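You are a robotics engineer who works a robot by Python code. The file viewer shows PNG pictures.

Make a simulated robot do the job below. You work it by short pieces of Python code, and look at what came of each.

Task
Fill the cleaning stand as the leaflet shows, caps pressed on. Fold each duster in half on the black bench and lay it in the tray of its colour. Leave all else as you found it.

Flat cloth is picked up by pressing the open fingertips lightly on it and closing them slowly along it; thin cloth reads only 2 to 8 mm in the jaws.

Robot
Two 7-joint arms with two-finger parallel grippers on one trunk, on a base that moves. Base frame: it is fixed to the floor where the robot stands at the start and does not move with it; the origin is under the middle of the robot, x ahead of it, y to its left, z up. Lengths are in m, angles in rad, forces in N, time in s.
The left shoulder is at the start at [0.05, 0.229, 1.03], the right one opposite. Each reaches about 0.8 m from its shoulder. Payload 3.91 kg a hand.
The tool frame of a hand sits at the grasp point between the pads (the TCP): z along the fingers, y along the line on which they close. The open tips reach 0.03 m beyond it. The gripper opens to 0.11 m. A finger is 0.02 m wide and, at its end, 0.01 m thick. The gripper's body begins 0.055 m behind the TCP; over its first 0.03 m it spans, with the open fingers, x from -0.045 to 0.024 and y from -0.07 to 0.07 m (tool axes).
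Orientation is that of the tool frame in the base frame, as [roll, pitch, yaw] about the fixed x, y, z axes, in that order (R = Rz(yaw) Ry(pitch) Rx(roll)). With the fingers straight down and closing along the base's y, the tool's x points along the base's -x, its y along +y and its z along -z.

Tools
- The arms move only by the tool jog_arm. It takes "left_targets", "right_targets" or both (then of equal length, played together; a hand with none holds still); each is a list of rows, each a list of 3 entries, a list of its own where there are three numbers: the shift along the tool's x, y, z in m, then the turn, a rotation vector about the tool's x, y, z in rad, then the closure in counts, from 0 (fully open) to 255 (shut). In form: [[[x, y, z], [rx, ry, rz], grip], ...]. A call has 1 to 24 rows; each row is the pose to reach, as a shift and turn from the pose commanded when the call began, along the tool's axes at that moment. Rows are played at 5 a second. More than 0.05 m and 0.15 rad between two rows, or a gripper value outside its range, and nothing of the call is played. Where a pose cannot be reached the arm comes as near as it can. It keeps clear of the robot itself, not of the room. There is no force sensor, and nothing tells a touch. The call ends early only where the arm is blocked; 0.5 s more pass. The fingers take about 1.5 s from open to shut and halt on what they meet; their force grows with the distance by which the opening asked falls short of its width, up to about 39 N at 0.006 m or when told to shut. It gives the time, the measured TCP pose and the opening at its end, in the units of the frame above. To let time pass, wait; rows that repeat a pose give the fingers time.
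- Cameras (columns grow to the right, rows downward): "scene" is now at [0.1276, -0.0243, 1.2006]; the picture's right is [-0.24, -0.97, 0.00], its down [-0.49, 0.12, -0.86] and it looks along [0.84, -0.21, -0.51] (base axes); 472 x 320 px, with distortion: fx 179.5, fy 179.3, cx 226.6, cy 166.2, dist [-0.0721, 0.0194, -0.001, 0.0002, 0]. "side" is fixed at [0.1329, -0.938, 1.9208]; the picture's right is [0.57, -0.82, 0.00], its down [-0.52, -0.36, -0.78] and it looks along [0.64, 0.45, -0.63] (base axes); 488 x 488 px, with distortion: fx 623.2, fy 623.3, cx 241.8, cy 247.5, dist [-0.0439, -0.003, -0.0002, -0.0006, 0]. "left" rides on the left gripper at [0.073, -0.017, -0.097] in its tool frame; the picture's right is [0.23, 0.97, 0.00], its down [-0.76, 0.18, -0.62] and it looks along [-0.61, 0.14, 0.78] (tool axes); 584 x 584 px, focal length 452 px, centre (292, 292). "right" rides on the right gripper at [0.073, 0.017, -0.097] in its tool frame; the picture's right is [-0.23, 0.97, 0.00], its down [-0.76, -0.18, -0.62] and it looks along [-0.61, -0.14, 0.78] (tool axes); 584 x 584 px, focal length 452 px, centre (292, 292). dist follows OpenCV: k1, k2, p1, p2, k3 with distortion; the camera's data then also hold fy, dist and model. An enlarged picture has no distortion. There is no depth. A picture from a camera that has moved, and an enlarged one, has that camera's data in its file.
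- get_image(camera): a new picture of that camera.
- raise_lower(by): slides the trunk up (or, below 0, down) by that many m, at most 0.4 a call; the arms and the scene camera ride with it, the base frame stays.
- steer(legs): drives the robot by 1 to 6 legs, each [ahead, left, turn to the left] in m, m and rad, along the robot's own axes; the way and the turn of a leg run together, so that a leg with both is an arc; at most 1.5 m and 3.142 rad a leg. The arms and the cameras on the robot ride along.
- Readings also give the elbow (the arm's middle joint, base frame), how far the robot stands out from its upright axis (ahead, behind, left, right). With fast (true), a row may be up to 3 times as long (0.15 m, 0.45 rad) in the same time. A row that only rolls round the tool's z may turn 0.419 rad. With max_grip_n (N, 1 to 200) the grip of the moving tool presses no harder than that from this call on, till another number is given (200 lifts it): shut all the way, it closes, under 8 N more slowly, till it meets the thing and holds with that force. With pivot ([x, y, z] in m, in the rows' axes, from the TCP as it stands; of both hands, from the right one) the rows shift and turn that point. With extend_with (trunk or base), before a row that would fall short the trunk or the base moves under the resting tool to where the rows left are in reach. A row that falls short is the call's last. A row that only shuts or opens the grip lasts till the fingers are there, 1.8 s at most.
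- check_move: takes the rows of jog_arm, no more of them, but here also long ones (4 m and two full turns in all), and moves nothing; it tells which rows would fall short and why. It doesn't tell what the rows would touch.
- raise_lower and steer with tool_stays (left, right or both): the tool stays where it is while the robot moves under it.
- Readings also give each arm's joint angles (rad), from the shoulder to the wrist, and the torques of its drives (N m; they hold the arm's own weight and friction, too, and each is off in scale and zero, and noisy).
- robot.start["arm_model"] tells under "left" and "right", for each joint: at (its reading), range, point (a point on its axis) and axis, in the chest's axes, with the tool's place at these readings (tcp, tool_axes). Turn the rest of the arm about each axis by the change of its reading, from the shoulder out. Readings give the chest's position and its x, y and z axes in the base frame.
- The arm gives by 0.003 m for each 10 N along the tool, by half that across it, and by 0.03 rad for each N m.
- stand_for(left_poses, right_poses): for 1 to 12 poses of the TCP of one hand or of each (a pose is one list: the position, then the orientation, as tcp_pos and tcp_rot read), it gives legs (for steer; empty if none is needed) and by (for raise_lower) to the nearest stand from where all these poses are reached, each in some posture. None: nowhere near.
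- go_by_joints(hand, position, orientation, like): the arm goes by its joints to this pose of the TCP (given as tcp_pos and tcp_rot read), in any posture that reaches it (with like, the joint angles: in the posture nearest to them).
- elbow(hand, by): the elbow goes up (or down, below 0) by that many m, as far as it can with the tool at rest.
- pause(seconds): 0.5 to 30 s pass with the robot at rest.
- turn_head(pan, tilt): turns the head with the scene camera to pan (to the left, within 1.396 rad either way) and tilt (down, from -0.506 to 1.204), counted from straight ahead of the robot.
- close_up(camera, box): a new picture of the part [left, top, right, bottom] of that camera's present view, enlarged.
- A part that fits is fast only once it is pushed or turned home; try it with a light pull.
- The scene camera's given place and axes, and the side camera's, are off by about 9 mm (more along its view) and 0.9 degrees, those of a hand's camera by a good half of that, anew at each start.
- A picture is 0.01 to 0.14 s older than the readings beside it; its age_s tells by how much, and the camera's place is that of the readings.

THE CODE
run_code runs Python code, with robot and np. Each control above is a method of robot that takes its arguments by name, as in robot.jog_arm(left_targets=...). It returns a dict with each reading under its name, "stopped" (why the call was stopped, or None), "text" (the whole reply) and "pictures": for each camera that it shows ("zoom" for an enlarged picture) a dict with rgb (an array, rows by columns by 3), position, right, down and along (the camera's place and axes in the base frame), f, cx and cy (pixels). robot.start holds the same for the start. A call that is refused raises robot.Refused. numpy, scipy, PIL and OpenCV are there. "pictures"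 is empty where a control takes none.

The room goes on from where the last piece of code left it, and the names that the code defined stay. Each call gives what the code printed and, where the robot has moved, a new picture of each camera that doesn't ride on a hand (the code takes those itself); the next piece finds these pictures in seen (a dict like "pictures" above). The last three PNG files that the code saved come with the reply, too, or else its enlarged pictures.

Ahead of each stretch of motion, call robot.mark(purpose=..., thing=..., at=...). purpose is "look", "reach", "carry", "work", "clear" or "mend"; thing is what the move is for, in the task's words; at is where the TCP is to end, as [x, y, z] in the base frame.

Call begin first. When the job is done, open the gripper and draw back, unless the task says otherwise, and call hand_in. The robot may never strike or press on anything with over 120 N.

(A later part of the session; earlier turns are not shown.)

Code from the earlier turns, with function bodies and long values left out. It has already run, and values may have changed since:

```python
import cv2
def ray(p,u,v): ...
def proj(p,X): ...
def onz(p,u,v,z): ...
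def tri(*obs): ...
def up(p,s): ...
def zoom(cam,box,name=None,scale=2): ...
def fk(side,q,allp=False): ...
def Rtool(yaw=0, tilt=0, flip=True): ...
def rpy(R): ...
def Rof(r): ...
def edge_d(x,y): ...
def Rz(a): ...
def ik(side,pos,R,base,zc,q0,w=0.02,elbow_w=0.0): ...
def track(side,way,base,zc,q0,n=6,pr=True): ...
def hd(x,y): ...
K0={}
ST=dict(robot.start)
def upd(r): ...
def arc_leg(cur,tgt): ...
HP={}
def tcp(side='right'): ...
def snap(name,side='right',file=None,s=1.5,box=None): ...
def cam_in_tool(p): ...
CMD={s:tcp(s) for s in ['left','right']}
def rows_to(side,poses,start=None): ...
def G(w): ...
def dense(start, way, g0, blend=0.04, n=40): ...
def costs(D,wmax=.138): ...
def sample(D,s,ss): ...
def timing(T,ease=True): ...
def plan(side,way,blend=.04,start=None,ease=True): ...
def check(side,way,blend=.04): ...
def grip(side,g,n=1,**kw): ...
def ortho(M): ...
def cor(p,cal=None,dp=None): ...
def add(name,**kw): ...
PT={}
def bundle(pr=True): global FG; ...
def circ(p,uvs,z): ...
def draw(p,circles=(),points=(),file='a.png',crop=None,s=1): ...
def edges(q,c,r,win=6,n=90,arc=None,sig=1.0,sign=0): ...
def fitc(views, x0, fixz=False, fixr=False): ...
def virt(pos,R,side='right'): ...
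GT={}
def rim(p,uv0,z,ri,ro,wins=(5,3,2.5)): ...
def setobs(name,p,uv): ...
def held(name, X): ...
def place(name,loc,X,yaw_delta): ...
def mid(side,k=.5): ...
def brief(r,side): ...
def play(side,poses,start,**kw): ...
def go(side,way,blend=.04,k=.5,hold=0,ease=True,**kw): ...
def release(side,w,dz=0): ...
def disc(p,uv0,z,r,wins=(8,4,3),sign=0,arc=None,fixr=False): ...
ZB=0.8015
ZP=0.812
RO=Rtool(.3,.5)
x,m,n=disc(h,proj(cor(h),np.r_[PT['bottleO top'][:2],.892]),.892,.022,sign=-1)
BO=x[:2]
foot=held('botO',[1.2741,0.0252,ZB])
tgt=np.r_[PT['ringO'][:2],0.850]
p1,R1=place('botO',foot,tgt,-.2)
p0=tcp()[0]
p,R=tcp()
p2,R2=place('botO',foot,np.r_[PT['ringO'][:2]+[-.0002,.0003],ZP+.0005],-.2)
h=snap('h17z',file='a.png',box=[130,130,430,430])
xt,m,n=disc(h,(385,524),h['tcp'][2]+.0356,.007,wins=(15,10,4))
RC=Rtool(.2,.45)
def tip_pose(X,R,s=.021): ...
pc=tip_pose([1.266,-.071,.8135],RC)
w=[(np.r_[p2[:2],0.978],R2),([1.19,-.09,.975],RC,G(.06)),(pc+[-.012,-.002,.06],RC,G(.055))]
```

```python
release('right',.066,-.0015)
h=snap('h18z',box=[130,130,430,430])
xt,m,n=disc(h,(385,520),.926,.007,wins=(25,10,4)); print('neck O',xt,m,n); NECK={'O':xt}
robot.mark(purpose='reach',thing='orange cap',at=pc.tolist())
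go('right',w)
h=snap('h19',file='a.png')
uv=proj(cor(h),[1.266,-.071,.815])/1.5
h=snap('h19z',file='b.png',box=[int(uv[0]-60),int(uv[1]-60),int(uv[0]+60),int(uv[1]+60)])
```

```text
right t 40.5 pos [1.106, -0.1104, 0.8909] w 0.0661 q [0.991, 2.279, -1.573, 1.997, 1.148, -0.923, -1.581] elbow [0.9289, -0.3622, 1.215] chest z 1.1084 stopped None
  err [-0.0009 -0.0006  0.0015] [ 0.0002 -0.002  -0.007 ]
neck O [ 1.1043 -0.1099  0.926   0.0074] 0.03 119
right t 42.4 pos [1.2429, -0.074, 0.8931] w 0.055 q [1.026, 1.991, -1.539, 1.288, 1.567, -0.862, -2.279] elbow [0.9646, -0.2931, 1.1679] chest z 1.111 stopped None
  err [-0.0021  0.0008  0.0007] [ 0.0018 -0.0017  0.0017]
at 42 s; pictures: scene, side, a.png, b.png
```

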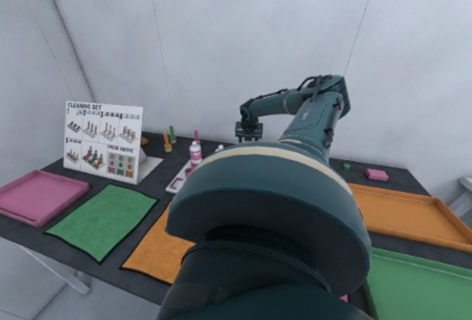

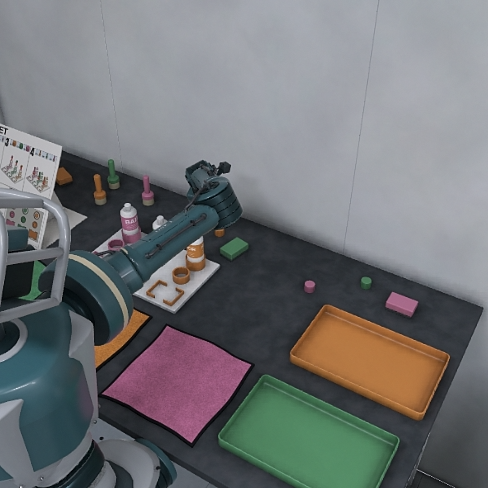

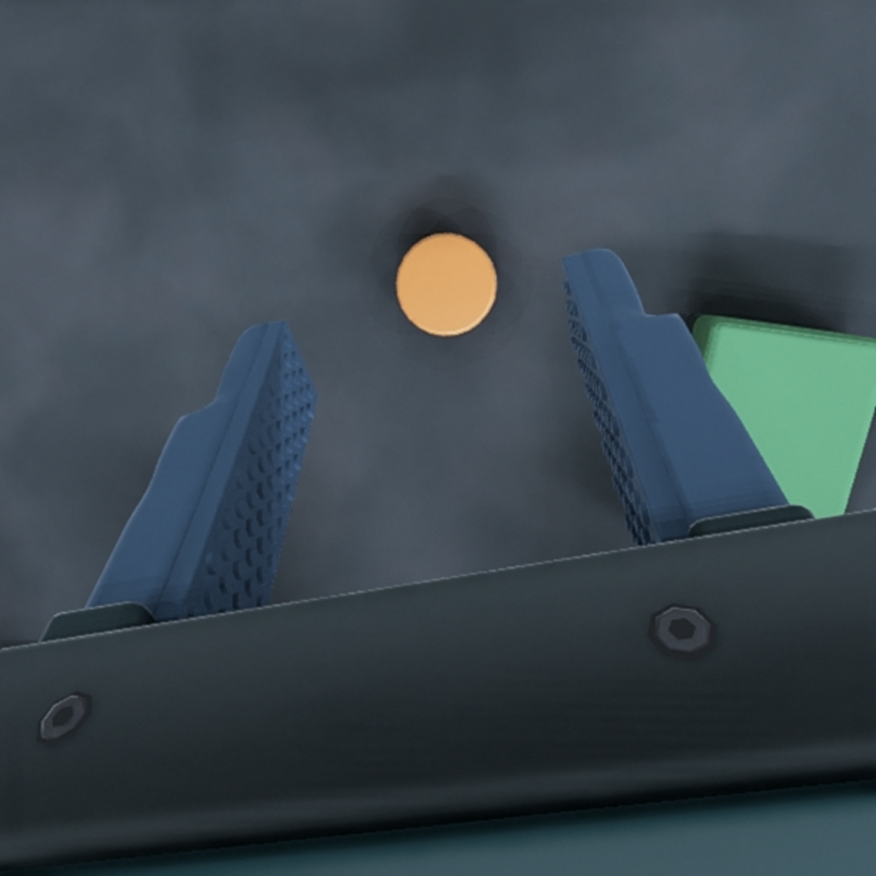

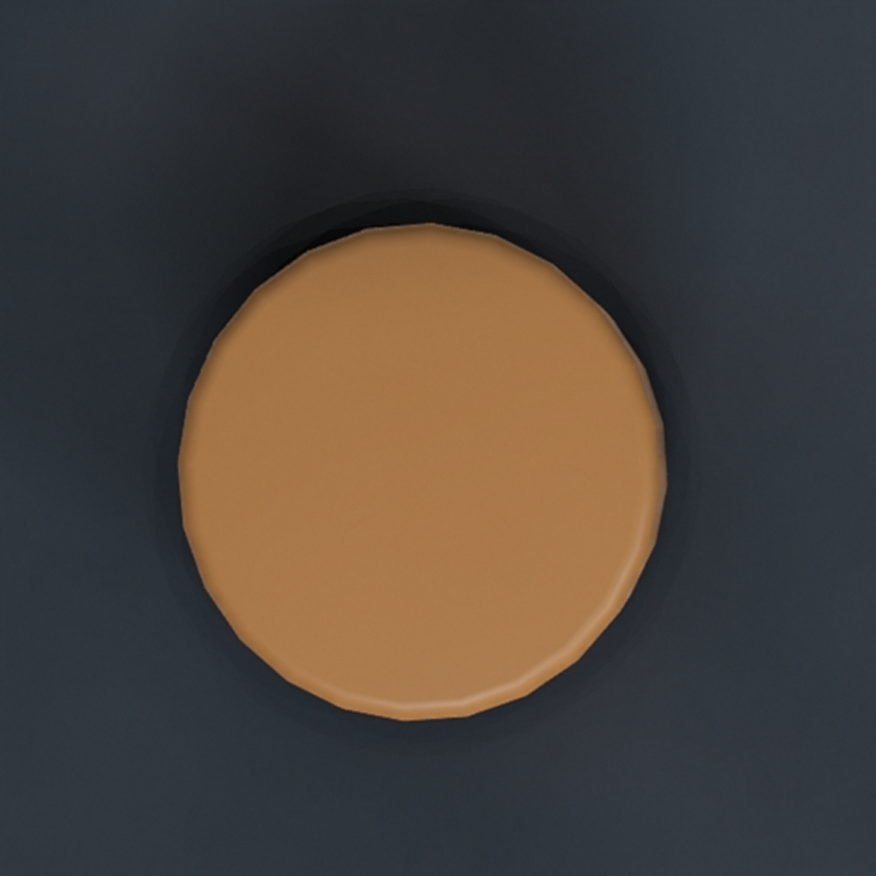

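```python
h=HP['h19z']
x,m,n=disc(h,(422,472),.8195,.013,wins=(30,10,4),sign=-1); print(x,m,n)
setobs('capO top',h,proj(cor(h),x[:3]))
bundle(['cap','stand',' in','bottle','bench'])
for z in (.818,.82,.822): print(disc(h,(422,472),z,x[3],wins=(10,4),sign=-1))
c=PT['capP top']
q=draw(K0['si_f'],[(c,.0125),(c-[0,0,.02],.0125)],file='a.png',crop=[70,260,290,490],s=4)
zz=zoom('scene',[330,150,400,200],'b.png')
```

```text
[ 1.2642 -0.0702  0.8195  0.0136] 0.04 113
right [-0.0064  0.0011  0.0013 -0.0017  0.002   0.0075] +- [0.0008 0.0004 0.0014 0.002  0.0025 0.0015]
left [-0. -0.  0. -0.  0.  0.] +- [0.003 0.003 0.003 0.005 0.005 0.005]
side [-0.0043 -0.0006  0.0004 -0.0079  0.0056 -0.0073] +- [0.0043 0.0045 0.0035 0.0027 0.0026 0.0021]
scene [ 0.0032  0.0062  0.0011 -0.0208 -0.0089 -0.0037] +- [0.0032 0.0037 0.0027 0.0035 0.0029 0.0023]
fing [ 0.0094  0.0291 -0.0094  0.0289  0.0009]
stand FL top [0.9166 0.1532 0.8122] +- [0.001  0.0011 0.0019]
stand FR top [ 0.9375 -0.1752  0.8121] +- [0.0012 0.001  0.0019]
stand BR top [ 1.1452 -0.162   0.8122] +- [0.001  0.0007 0.0019]
bottleG top [1.2424 0.1108 0.9154] +- [0.0007 0.0006 0.0018]
bottleO top [1.2754 0.0254 0.9154] +- [0.0008 0.0006 0.0018]
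bottleP top [ 1.0293 -0.2387  0.9151] +- [0.0004 0.0005 0.0017]
capO top [ 1.2642 -0.0706  0.821 ] +- [0.0006 0.0005 0.0021]
capP top [ 1.212  -0.4029  0.821 ] +- [0.0017 0.0012 0.0022]
capG top [ 1.3111 -0.5165  0.8209] +- [0.0021 0.0013 0.0022]
bench BR [ 1.4141 -0.8009  0.7998] +- [0.0045 0.0024 0.0036]
dO BL in [0.8773 0.1053 0.8045] +- [0.0007 0.001  0.0019]
dO FL in [0.6368 0.0931 0.8049] +- [0.0009 0.0011 0.0019]
dG BR in [0.8655 0.1548 0.8049] +- [0.0009 0.0012 0.0019]
dO BR in [ 0.8912 -0.1333  0.8051] +- [0.0007 0.0008 0.0019]
dP BL in [ 0.893  -0.188   0.8051] +- [0.0007 0.0008 0.0019]
stand BL top [1.1249 0.1663 0.812 ] +- [0.0005 0.0005 0.0019]
rms 1.1732987587820707 [('fO BR', 535, 408, array([0.2, 3.7]))]
(array([ 1.2641, -0.0701,  0.818 ,  0.0137]), np.float64(0.037), 113)
(array([ 1.2641, -0.0703,  0.82  ,  0.0135]), np.float64(0.04), 113)
(array([ 1.2641, -0.0705,  0.822 ,  0.0134]), np.float64(0.039), 116)
at 42 s; pictures: a.png, b.png
```

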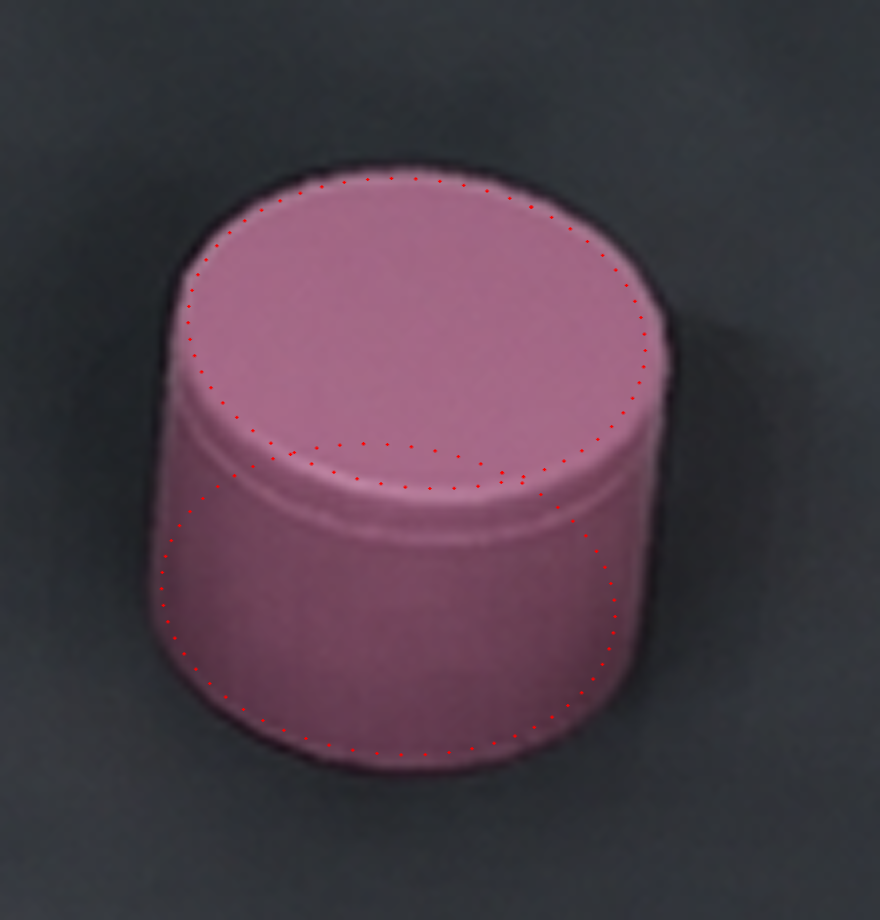

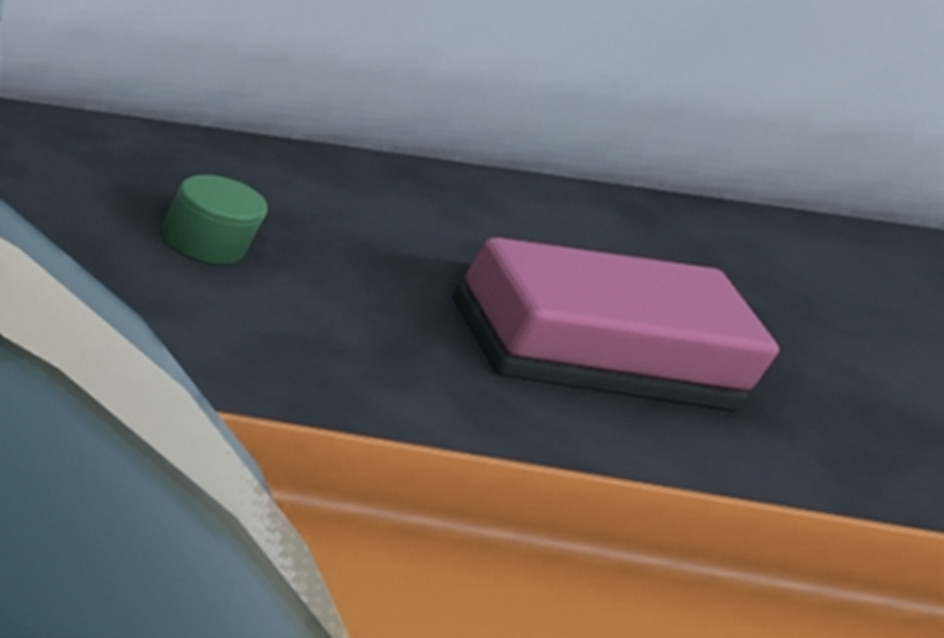

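```python
ZB=0.800
pc=tip_pose([1.2641,-.0704,.8145],RC,.0221); print(pc)
go('right',[(pc+[-.002,0,.025],RC,G(.048)),(pc,RC,G(.044),.015)])
r=grip('right',255,max_grip_n=39)
GT['capO']=tcp()
h=snap('h20z',box=[190,130,390,330])
xc,m,n=disc(h,proj(cor(h),[1.2641,-.0704,.8205]),.8205,.0135,wins=(30,10,4)); print(xc,m,n)
draw(h,[(xc[:3],xc[3])]);
zoom('side',[180,195,262,277],'b.png');
```

```text
[ 1.2547 -0.0723  0.8344]
right t 43.8 pos [1.2556, -0.0711, 0.8342] w 0.0441 q [1.038, 1.874, -1.714, 1.164, 1.635, -0.709, -2.293] elbow [0.9748, -0.2671, 1.1464] chest z 1.1109 stopped None
  err [ 0.0009  0.0012 -0.0002] [ 0.0018 -0.0017 -0.0003]
right t 44.6 pos [1.2556, -0.0711, 0.8342] w 0.0258 q [1.038, 1.874, -1.714, 1.164, 1.635, -0.709, -2.293] elbow [0.9748, -0.2671, 1.1464] chest z 1.1109 stopped None
[ 1.2654 -0.0691  0.8205  0.0134] 0.037 110
at 45 s; pictures: scene, side, a.png, b.png
```

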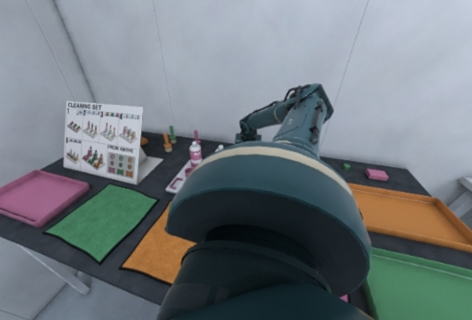

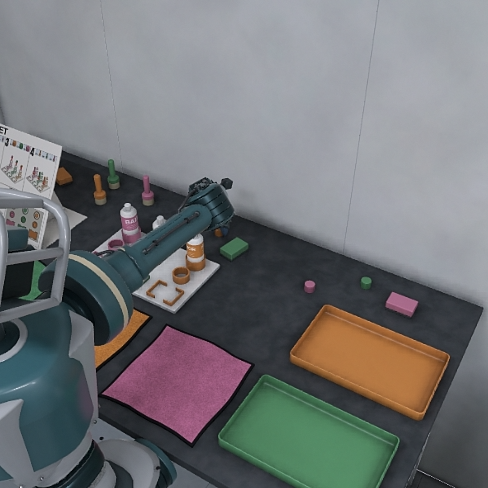

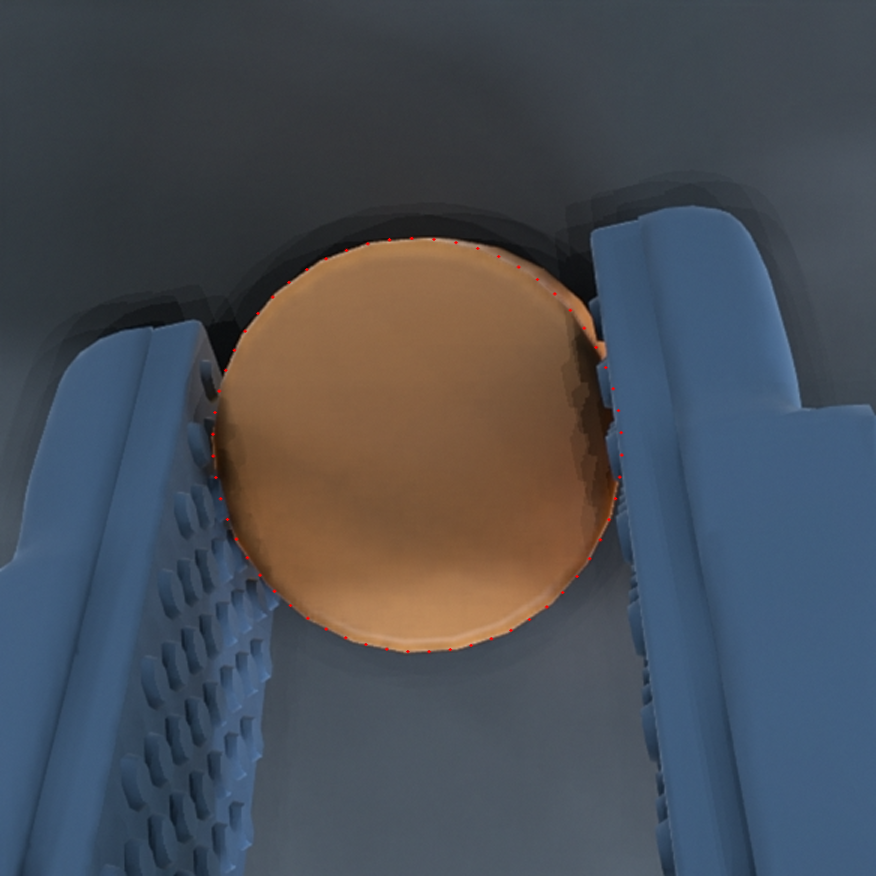

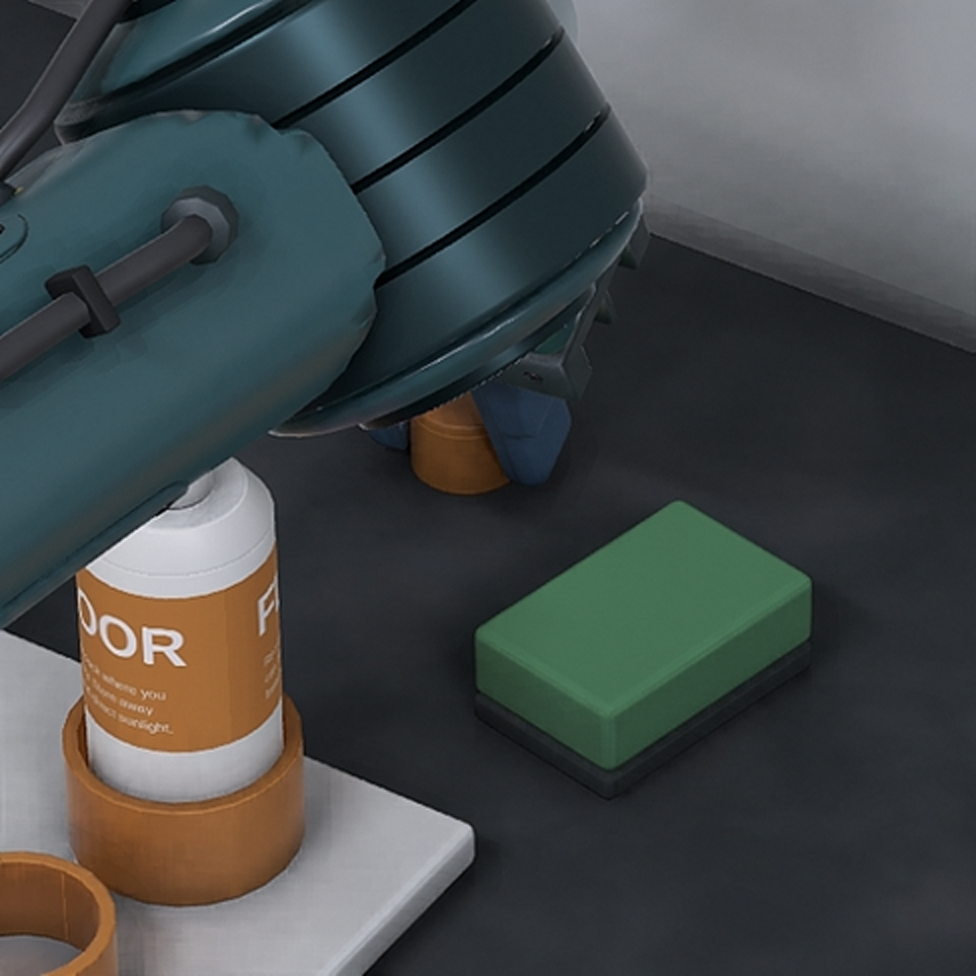

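```python
capb=held('capO',[xc[0],xc[1],ZB]); captop=held('capO',xc[:3])
ZN=0.9287
tgt=np.array([1.105,-0.1098,ZN+.006])
p1,R1=place('capO',capb,tgt,-.1)
robot.mark(purpose='carry',thing='orange cap',at=(p1-[0,0,.021]).tolist())
p0=tcp()[0]
go('right',[(p0+[-.015,-.003,.15],RC),(p1+[0,0,.022],R1),(p1,R1,None,.02)],blend=[.06,.02])
def capcheck(name):
    p,R=tcp(); h=snap(name,box=[190,130,390,330])
    X=p+R@captop
    xc,m,n=disc(h,proj(cor(h),X),X[2],.0134,wins=(12,6,4)); print('cap',xc,m,n,'expected',X)
    return h,xc
h,x1=capcheck('h21z')
draw(h,[(x1[:3],x1[3]),([tgt[0],tgt[1],ZN-.0235],.022)]);
zoom('side',[160,205,242,287],'b.png');
```

```text
right t 46.7 pos [1.0949, -0.1118, 0.9702] w 0.0258 q [1.021, 2.4, -1.342, 2.019, 1.407, -1.115, -1.805] elbow [0.9048, -0.3892, 1.2266] chest z 1.1093 stopped None
  err [-0.0001 -0.001   0.0013] [ 0.     0.    -0.001]
cap [ 1.1048 -0.1108  0.9565  0.0133] 0.036 116 expected [ 1.1049 -0.1108  0.9565]
at 47 s; pictures: scene, side, a.png, b.png
```

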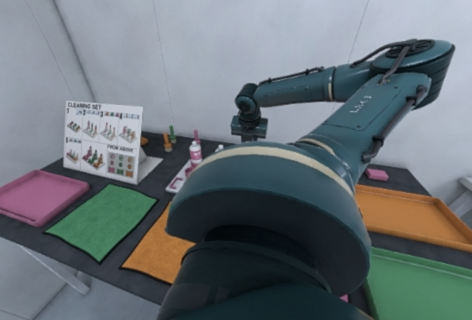

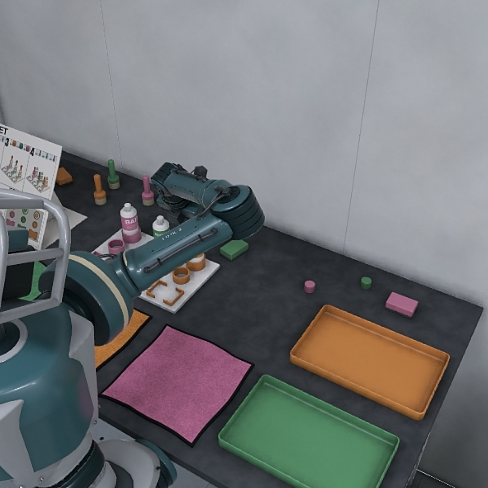

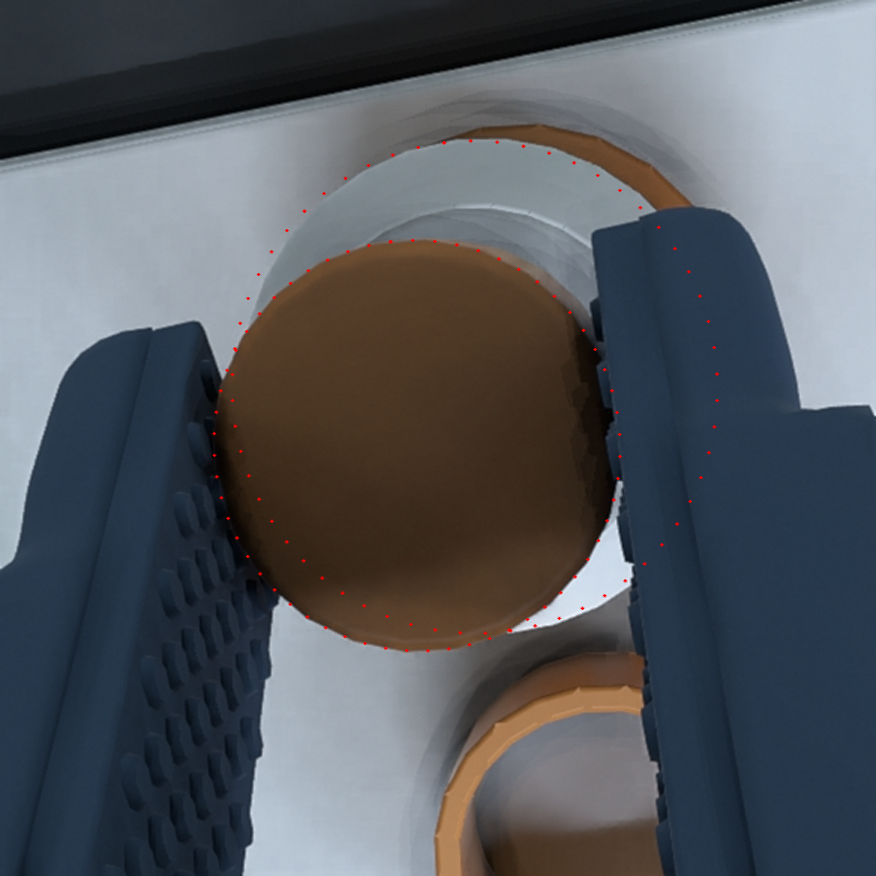

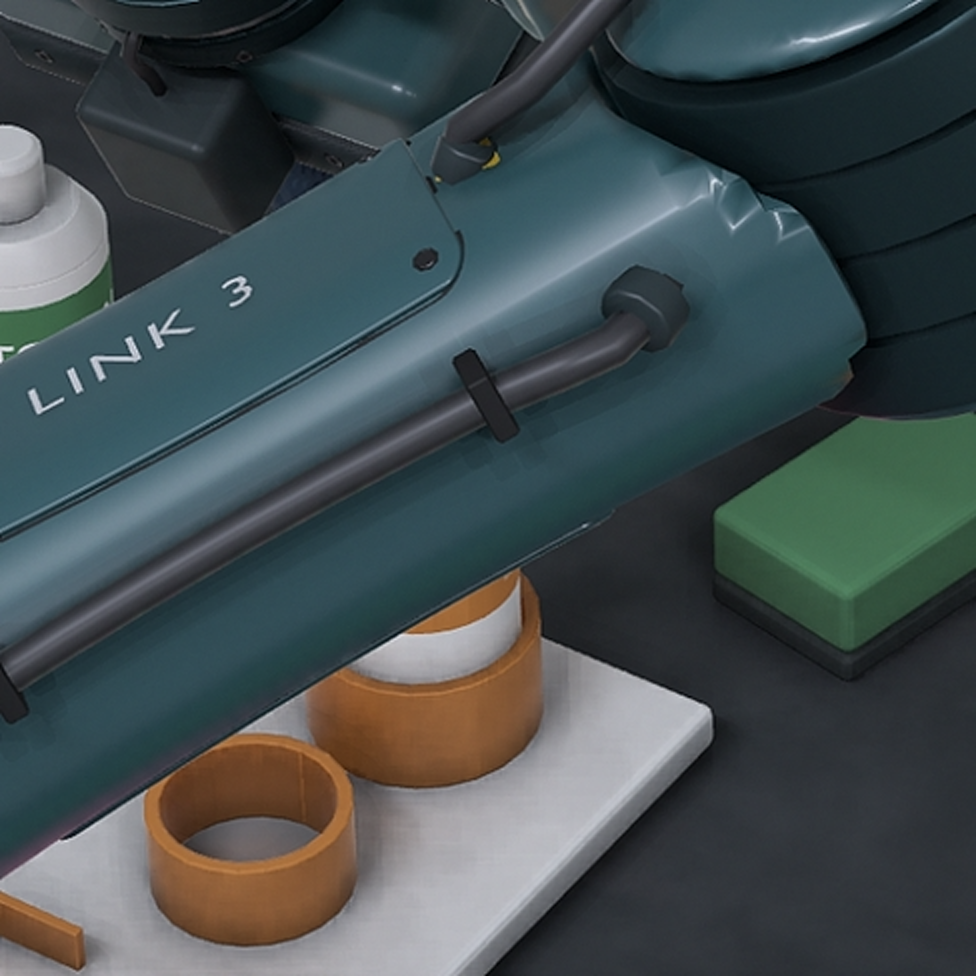

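```python
xb,m,n=fitc([(h,[(255,312),(300,220),(390,158),(480,138),(560,155),(640,205),(540,630),(620,590)])],[1.105,-.11,ZN-.0235,.022],fixz=True,fixr=True); print('bottle',xb,m)
xb,m,n=disc(h,proj(cor(h),xb[:3]),ZN-.0235,.022,wins=(4,3),fixr=True); print('bottle',xb,m,n)
d=xb[:2]-x1[:2]; print('offset',d)
robot.mark(purpose='work',thing='orange cap',at=(p1-[0,0,.024]).tolist())
pC,RCm=CMD['right']
tq0=np.array(ST['right_joint torques'])
go('right',[(pC+[d[0],d[1],-.005],RCm,None,.005),(pC+[d[0],d[1],-.024],RCm,None,.005)],blend=.001,k=0,hold=1)
def force(side,tq0):
    # rough tip force from the change of drive torques
    q=np.array(ST[side+'_joint angles']); J=np.zeros((3,7))
    for i in range(7):
        dq=np.zeros(7);dq[i]=1e-5; J[:,i]=(fk(side,q+dq)[0]-fk(side,q)[0])/1e-5
    F=np.linalg.lstsq(J.T,np.array(ST[side+'_joint torques'])-tq0,rcond=None)[0]
    return (np.array(ST['chest axes']).T@F).round(1)
print('F',force('right',tq0),ST['right_joint torques'],tq0)
h,x2=capcheck('h22z'); draw(h,[(x2[:3],x2[3]),(xb[:3],.022)]);
```

```text
bottle [ 1.1049 -0.1103  0.9052  0.022 ] 0.091
bottle [ 1.1049 -0.1106  0.9052  0.022 ] 0.09 54
offset [0.0001 0.0002]
right t 48.2 pos [1.0958, -0.1113, 0.9487] w 0.0258 q [1.019, 2.375, -1.405, 2.025, 1.349, -1.065, -1.756] elbow [0.9112, -0.385, 1.2253] chest z 1.1088 stopped None
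  err [ 0.0007 -0.0007  0.0038] [ 0.0016 -0.0069  0.0004]
F [-3.2 -0.9 -6.1] [-2.55, 2.76, 1.76, 0.05, 0.15, 0.3, 0.11] [-2.35  4.2   4.37 -1.84 -0.58  0.29  0.09]
cap [ 1.1058 -0.1103  0.9351  0.0133] 0.041 110 expected [ 1.1058 -0.1103  0.9351]
at 48 s; pictures: scene, side, a.png
```

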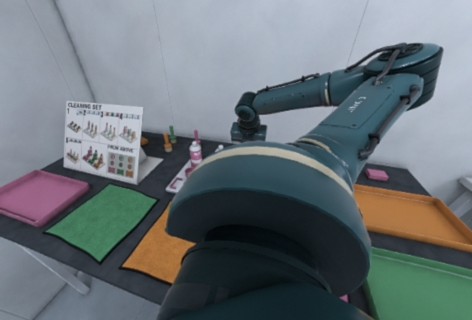

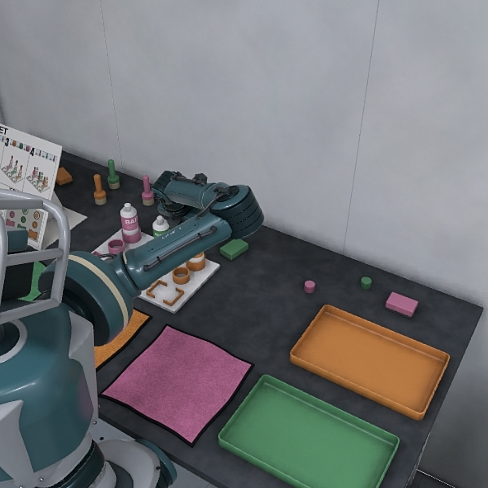

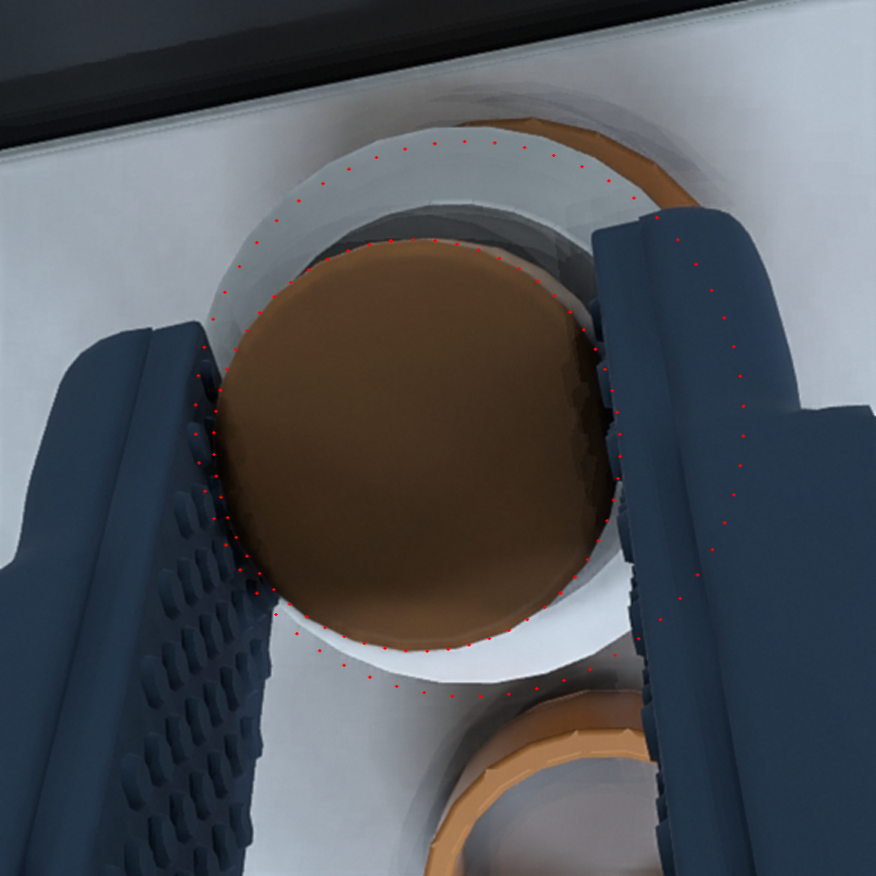

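```python
pC,RCm=CMD['right']
go('right',[(pC+[0,0,-.005],RCm,None,.0025)],k=0,hold=1)
print('F',force('right',tq0),ST['right_joint torques'])
h,x2=capcheck('h23z')
xb2,m,n=disc(h,proj(cor(h),[x2[0],x2[1],ZN-.0235]),ZN-.0235,.022,wins=(12,5,3)); print('bottle',xb2,m,n)
draw(h,[(x2[:3],x2[3]),(xb2[:3],xb2[3])]);
```

```text
right t 49.1 pos [1.0949, -0.1117, 0.9485] w 0.0258 q [1.018, 2.374, -1.41, 2.028, 1.337, -1.061, -1.745] elbow [0.9114, -0.3822, 1.2218] chest z 1.1101 stopped None
  err [-0.0002 -0.0011  0.0086] [-0.0015 -0.0142 -0.0044]
F [ -4.3   0.9 -13.6] [-3.18, 0.11, -0.06, 1.41, 1.09, 0.36, 0.1]
cap [ 1.1051 -0.1107  0.9349  0.0133] 0.045 112 expected [ 1.1051 -0.1108  0.9349]
bottle [ 1.1052 -0.1107  0.9052  0.0221] 0.039 86
at 49 s; pictures: scene, side, a.png
```

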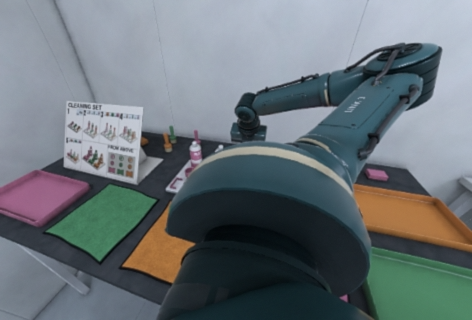

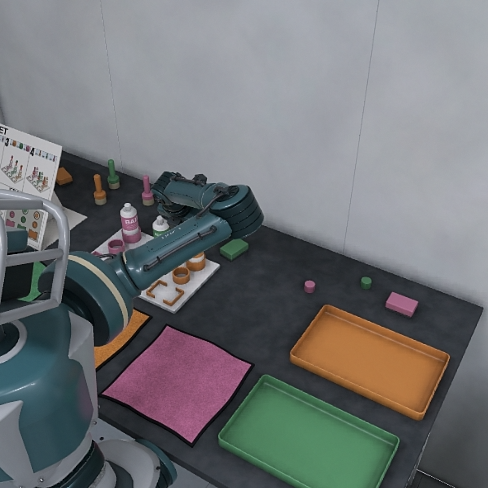

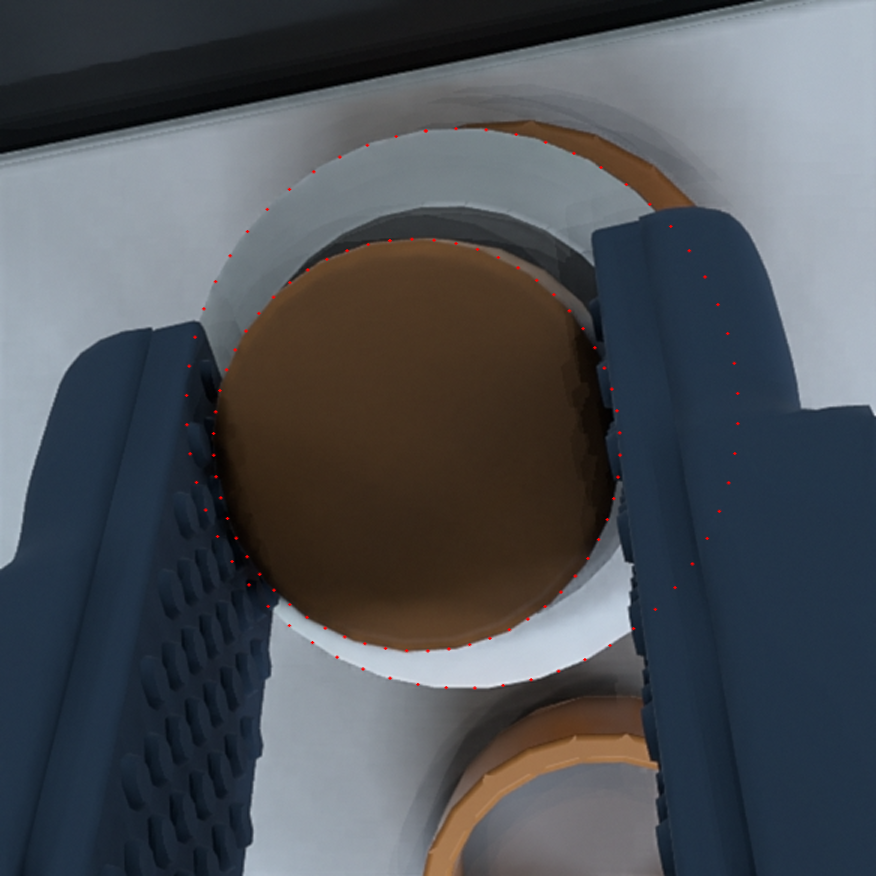

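```python
pC,RCm=CMD['right']; pseat=tcp()[0]
go('right',[(np.r_[pC[:2],pseat[2]+.007],RCm,None,.006)],k=0)
print('F',force('right',tq0))
h,x3=capcheck('h24z')
xb3,m,n=disc(h,proj(cor(h),[x3[0],x3[1],x3[2]-.0297]),x3[2]-.0297,.022,wins=(15,5,3)); print('bottle',xb3,m,n)
draw(h,[(x3[:3],x3[3]),(xb3[:3],xb3[3])]);
zoom('side',[160,205,242,287],'b.png');
```

```text
right t 50.2 pos [1.0965, -0.1113, 0.9552] w 0.0258 q [1.014, 2.386, -1.384, 2.023, 1.377, -1.077, -1.775] elbow [0.9085, -0.3831, 1.2268] chest z 1.1116 stopped None
  err [ 0.0014 -0.0007 -0.0003] [-0.001   0.0009 -0.0014]
F [-1.3 -1.3  3.4]
cap [ 1.1064 -0.1103  0.9415  0.0134] 0.036 111 expected [ 1.1064 -0.1103  0.9415]
bottle [ 1.1062 -0.1102  0.9118  0.0221] 0.032 84
at 50 s; pictures: scene, side, a.png, b.png
```

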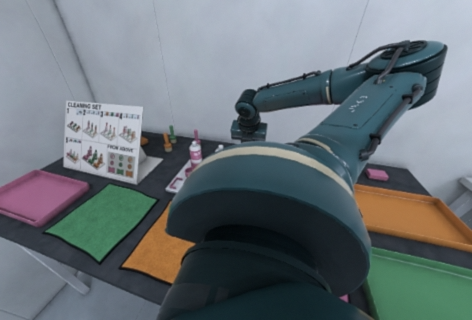

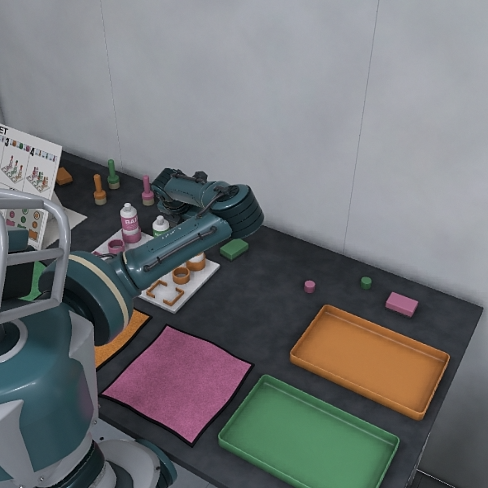

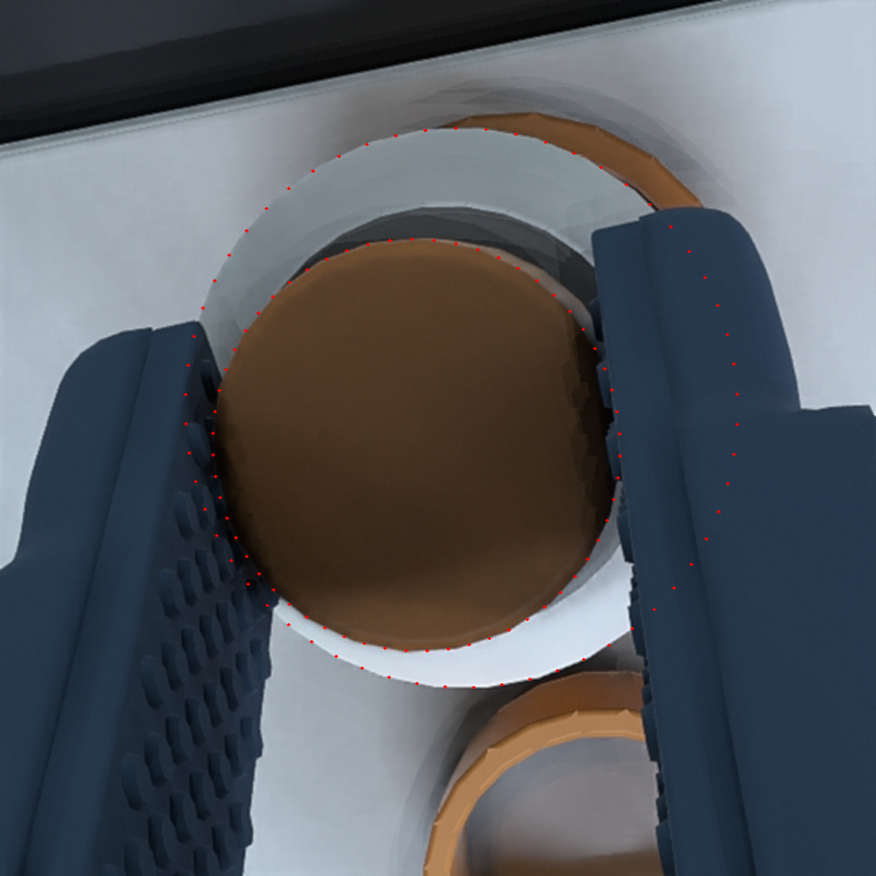

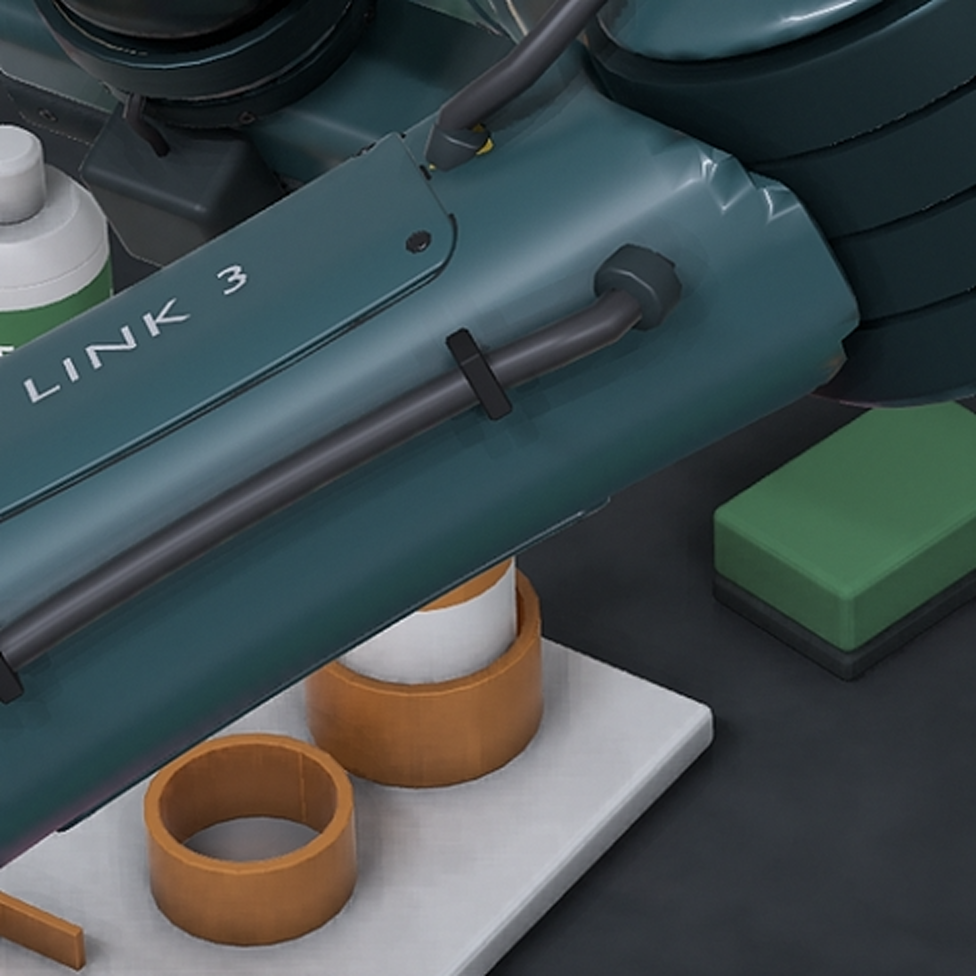

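```python
pC,RCm=CMD['right']
RC=Rtool(-.42,.72)
def cap_pose(xy,R):
    t=np.arccos(-R[2,2]); h=ZB+.003+.03*np.cos(t)+.01*np.sin(t); s=(h-(ZB+.0135))/np.cos(t)
    return tip_pose([xy[0],xy[1],ZB+.0135],R,s)
pc=cap_pose([1.311,-.5165],RC); print(pc)
w=[(np.r_[pC[:2]+[.003,0],0.99],RCm),([1.2,-.3,.97],Rtool(-.15,.6),G(.05)),(pc+[-.012,.005,.05],RC,G(.05))]
t=check('right',w+[(pc,RC),(pc+[-.02,.02,.08],RC),([1.15,-.15,.99],Rtool(0,.72)),([1.085,-.003,.99],Rtool(.2,.72)),([1.085,-.003,.935],Rtool(.2,.72))])
```

```text
[ 1.2961 -0.5098  0.8321]
24 every row is in reach
at 50 s; pictures: scene, side
```

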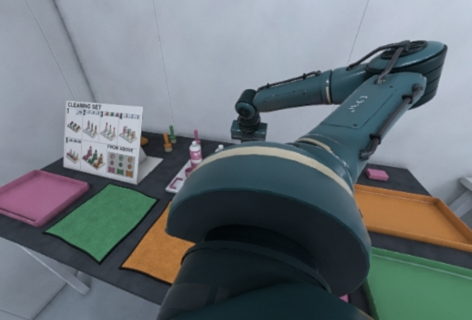

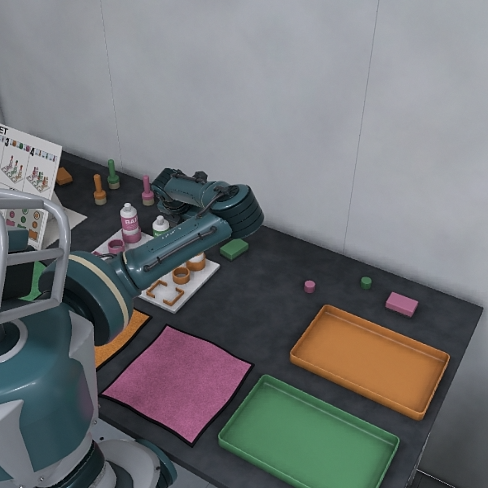

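```python
release('right',.046,-.0075)
robot.mark(purpose='reach',thing='green cap',at=pc.tolist())
go('right',w)
def findcap(name,xy):
    h=snap(name,file='b.png')
    uv=proj(cor(h),[xy[0],xy[1],.815])/1.5
    h=snap(name+'z',box=[int(uv[0]-70),int(uv[1]-70),int(uv[0]+70),int(uv[1]+70)])
    im=h['rgb'].astype(float); sat=im.max(2)-im.min(2); m=(sat>25)&(im.max(2)>70)
    n,lab,st,ce=cv2.connectedComponentsWithStats(m.astype(np.uint8)); i=1+st[1:,4].argmax()
    x,m,n=disc(h,ce[i],.8205,.0134,wins=(25,10,4),sign=-1); print('cap',x,m,n)
    draw(h,[(x[:3],x[3])]); return x
xc=findcap('h25',[1.311,-.5165])
```

```text
right t 50.9 pos [1.0955, -0.1113, 0.9486] w 0.046 q [1.014, 2.377, -1.403, 2.023, 1.361, -1.063, -1.763] elbow [0.9123, -0.3815, 1.2274] chest z 1.1117 stopped None
  err [ 0.0004 -0.0007  0.0006] [-0.001   0.0009 -0.0014]
right t 54.5 pos [1.2854, -0.5061, 0.8817] w 0.0494 q [2.302, 2.492, -1.108, 0.974, 0.365, -1.155, -2.901] elbow [0.8856, -0.3904, 0.9574] chest z 1.1106 stopped None
  err [ 0.0013 -0.0013 -0.0004] [-0.0004  0.0057  0.0026]
cap [ 1.3125 -0.5165  0.8205  0.0134] 0.045 101
at 54 s; pictures: scene, side, b.png, a.png
```

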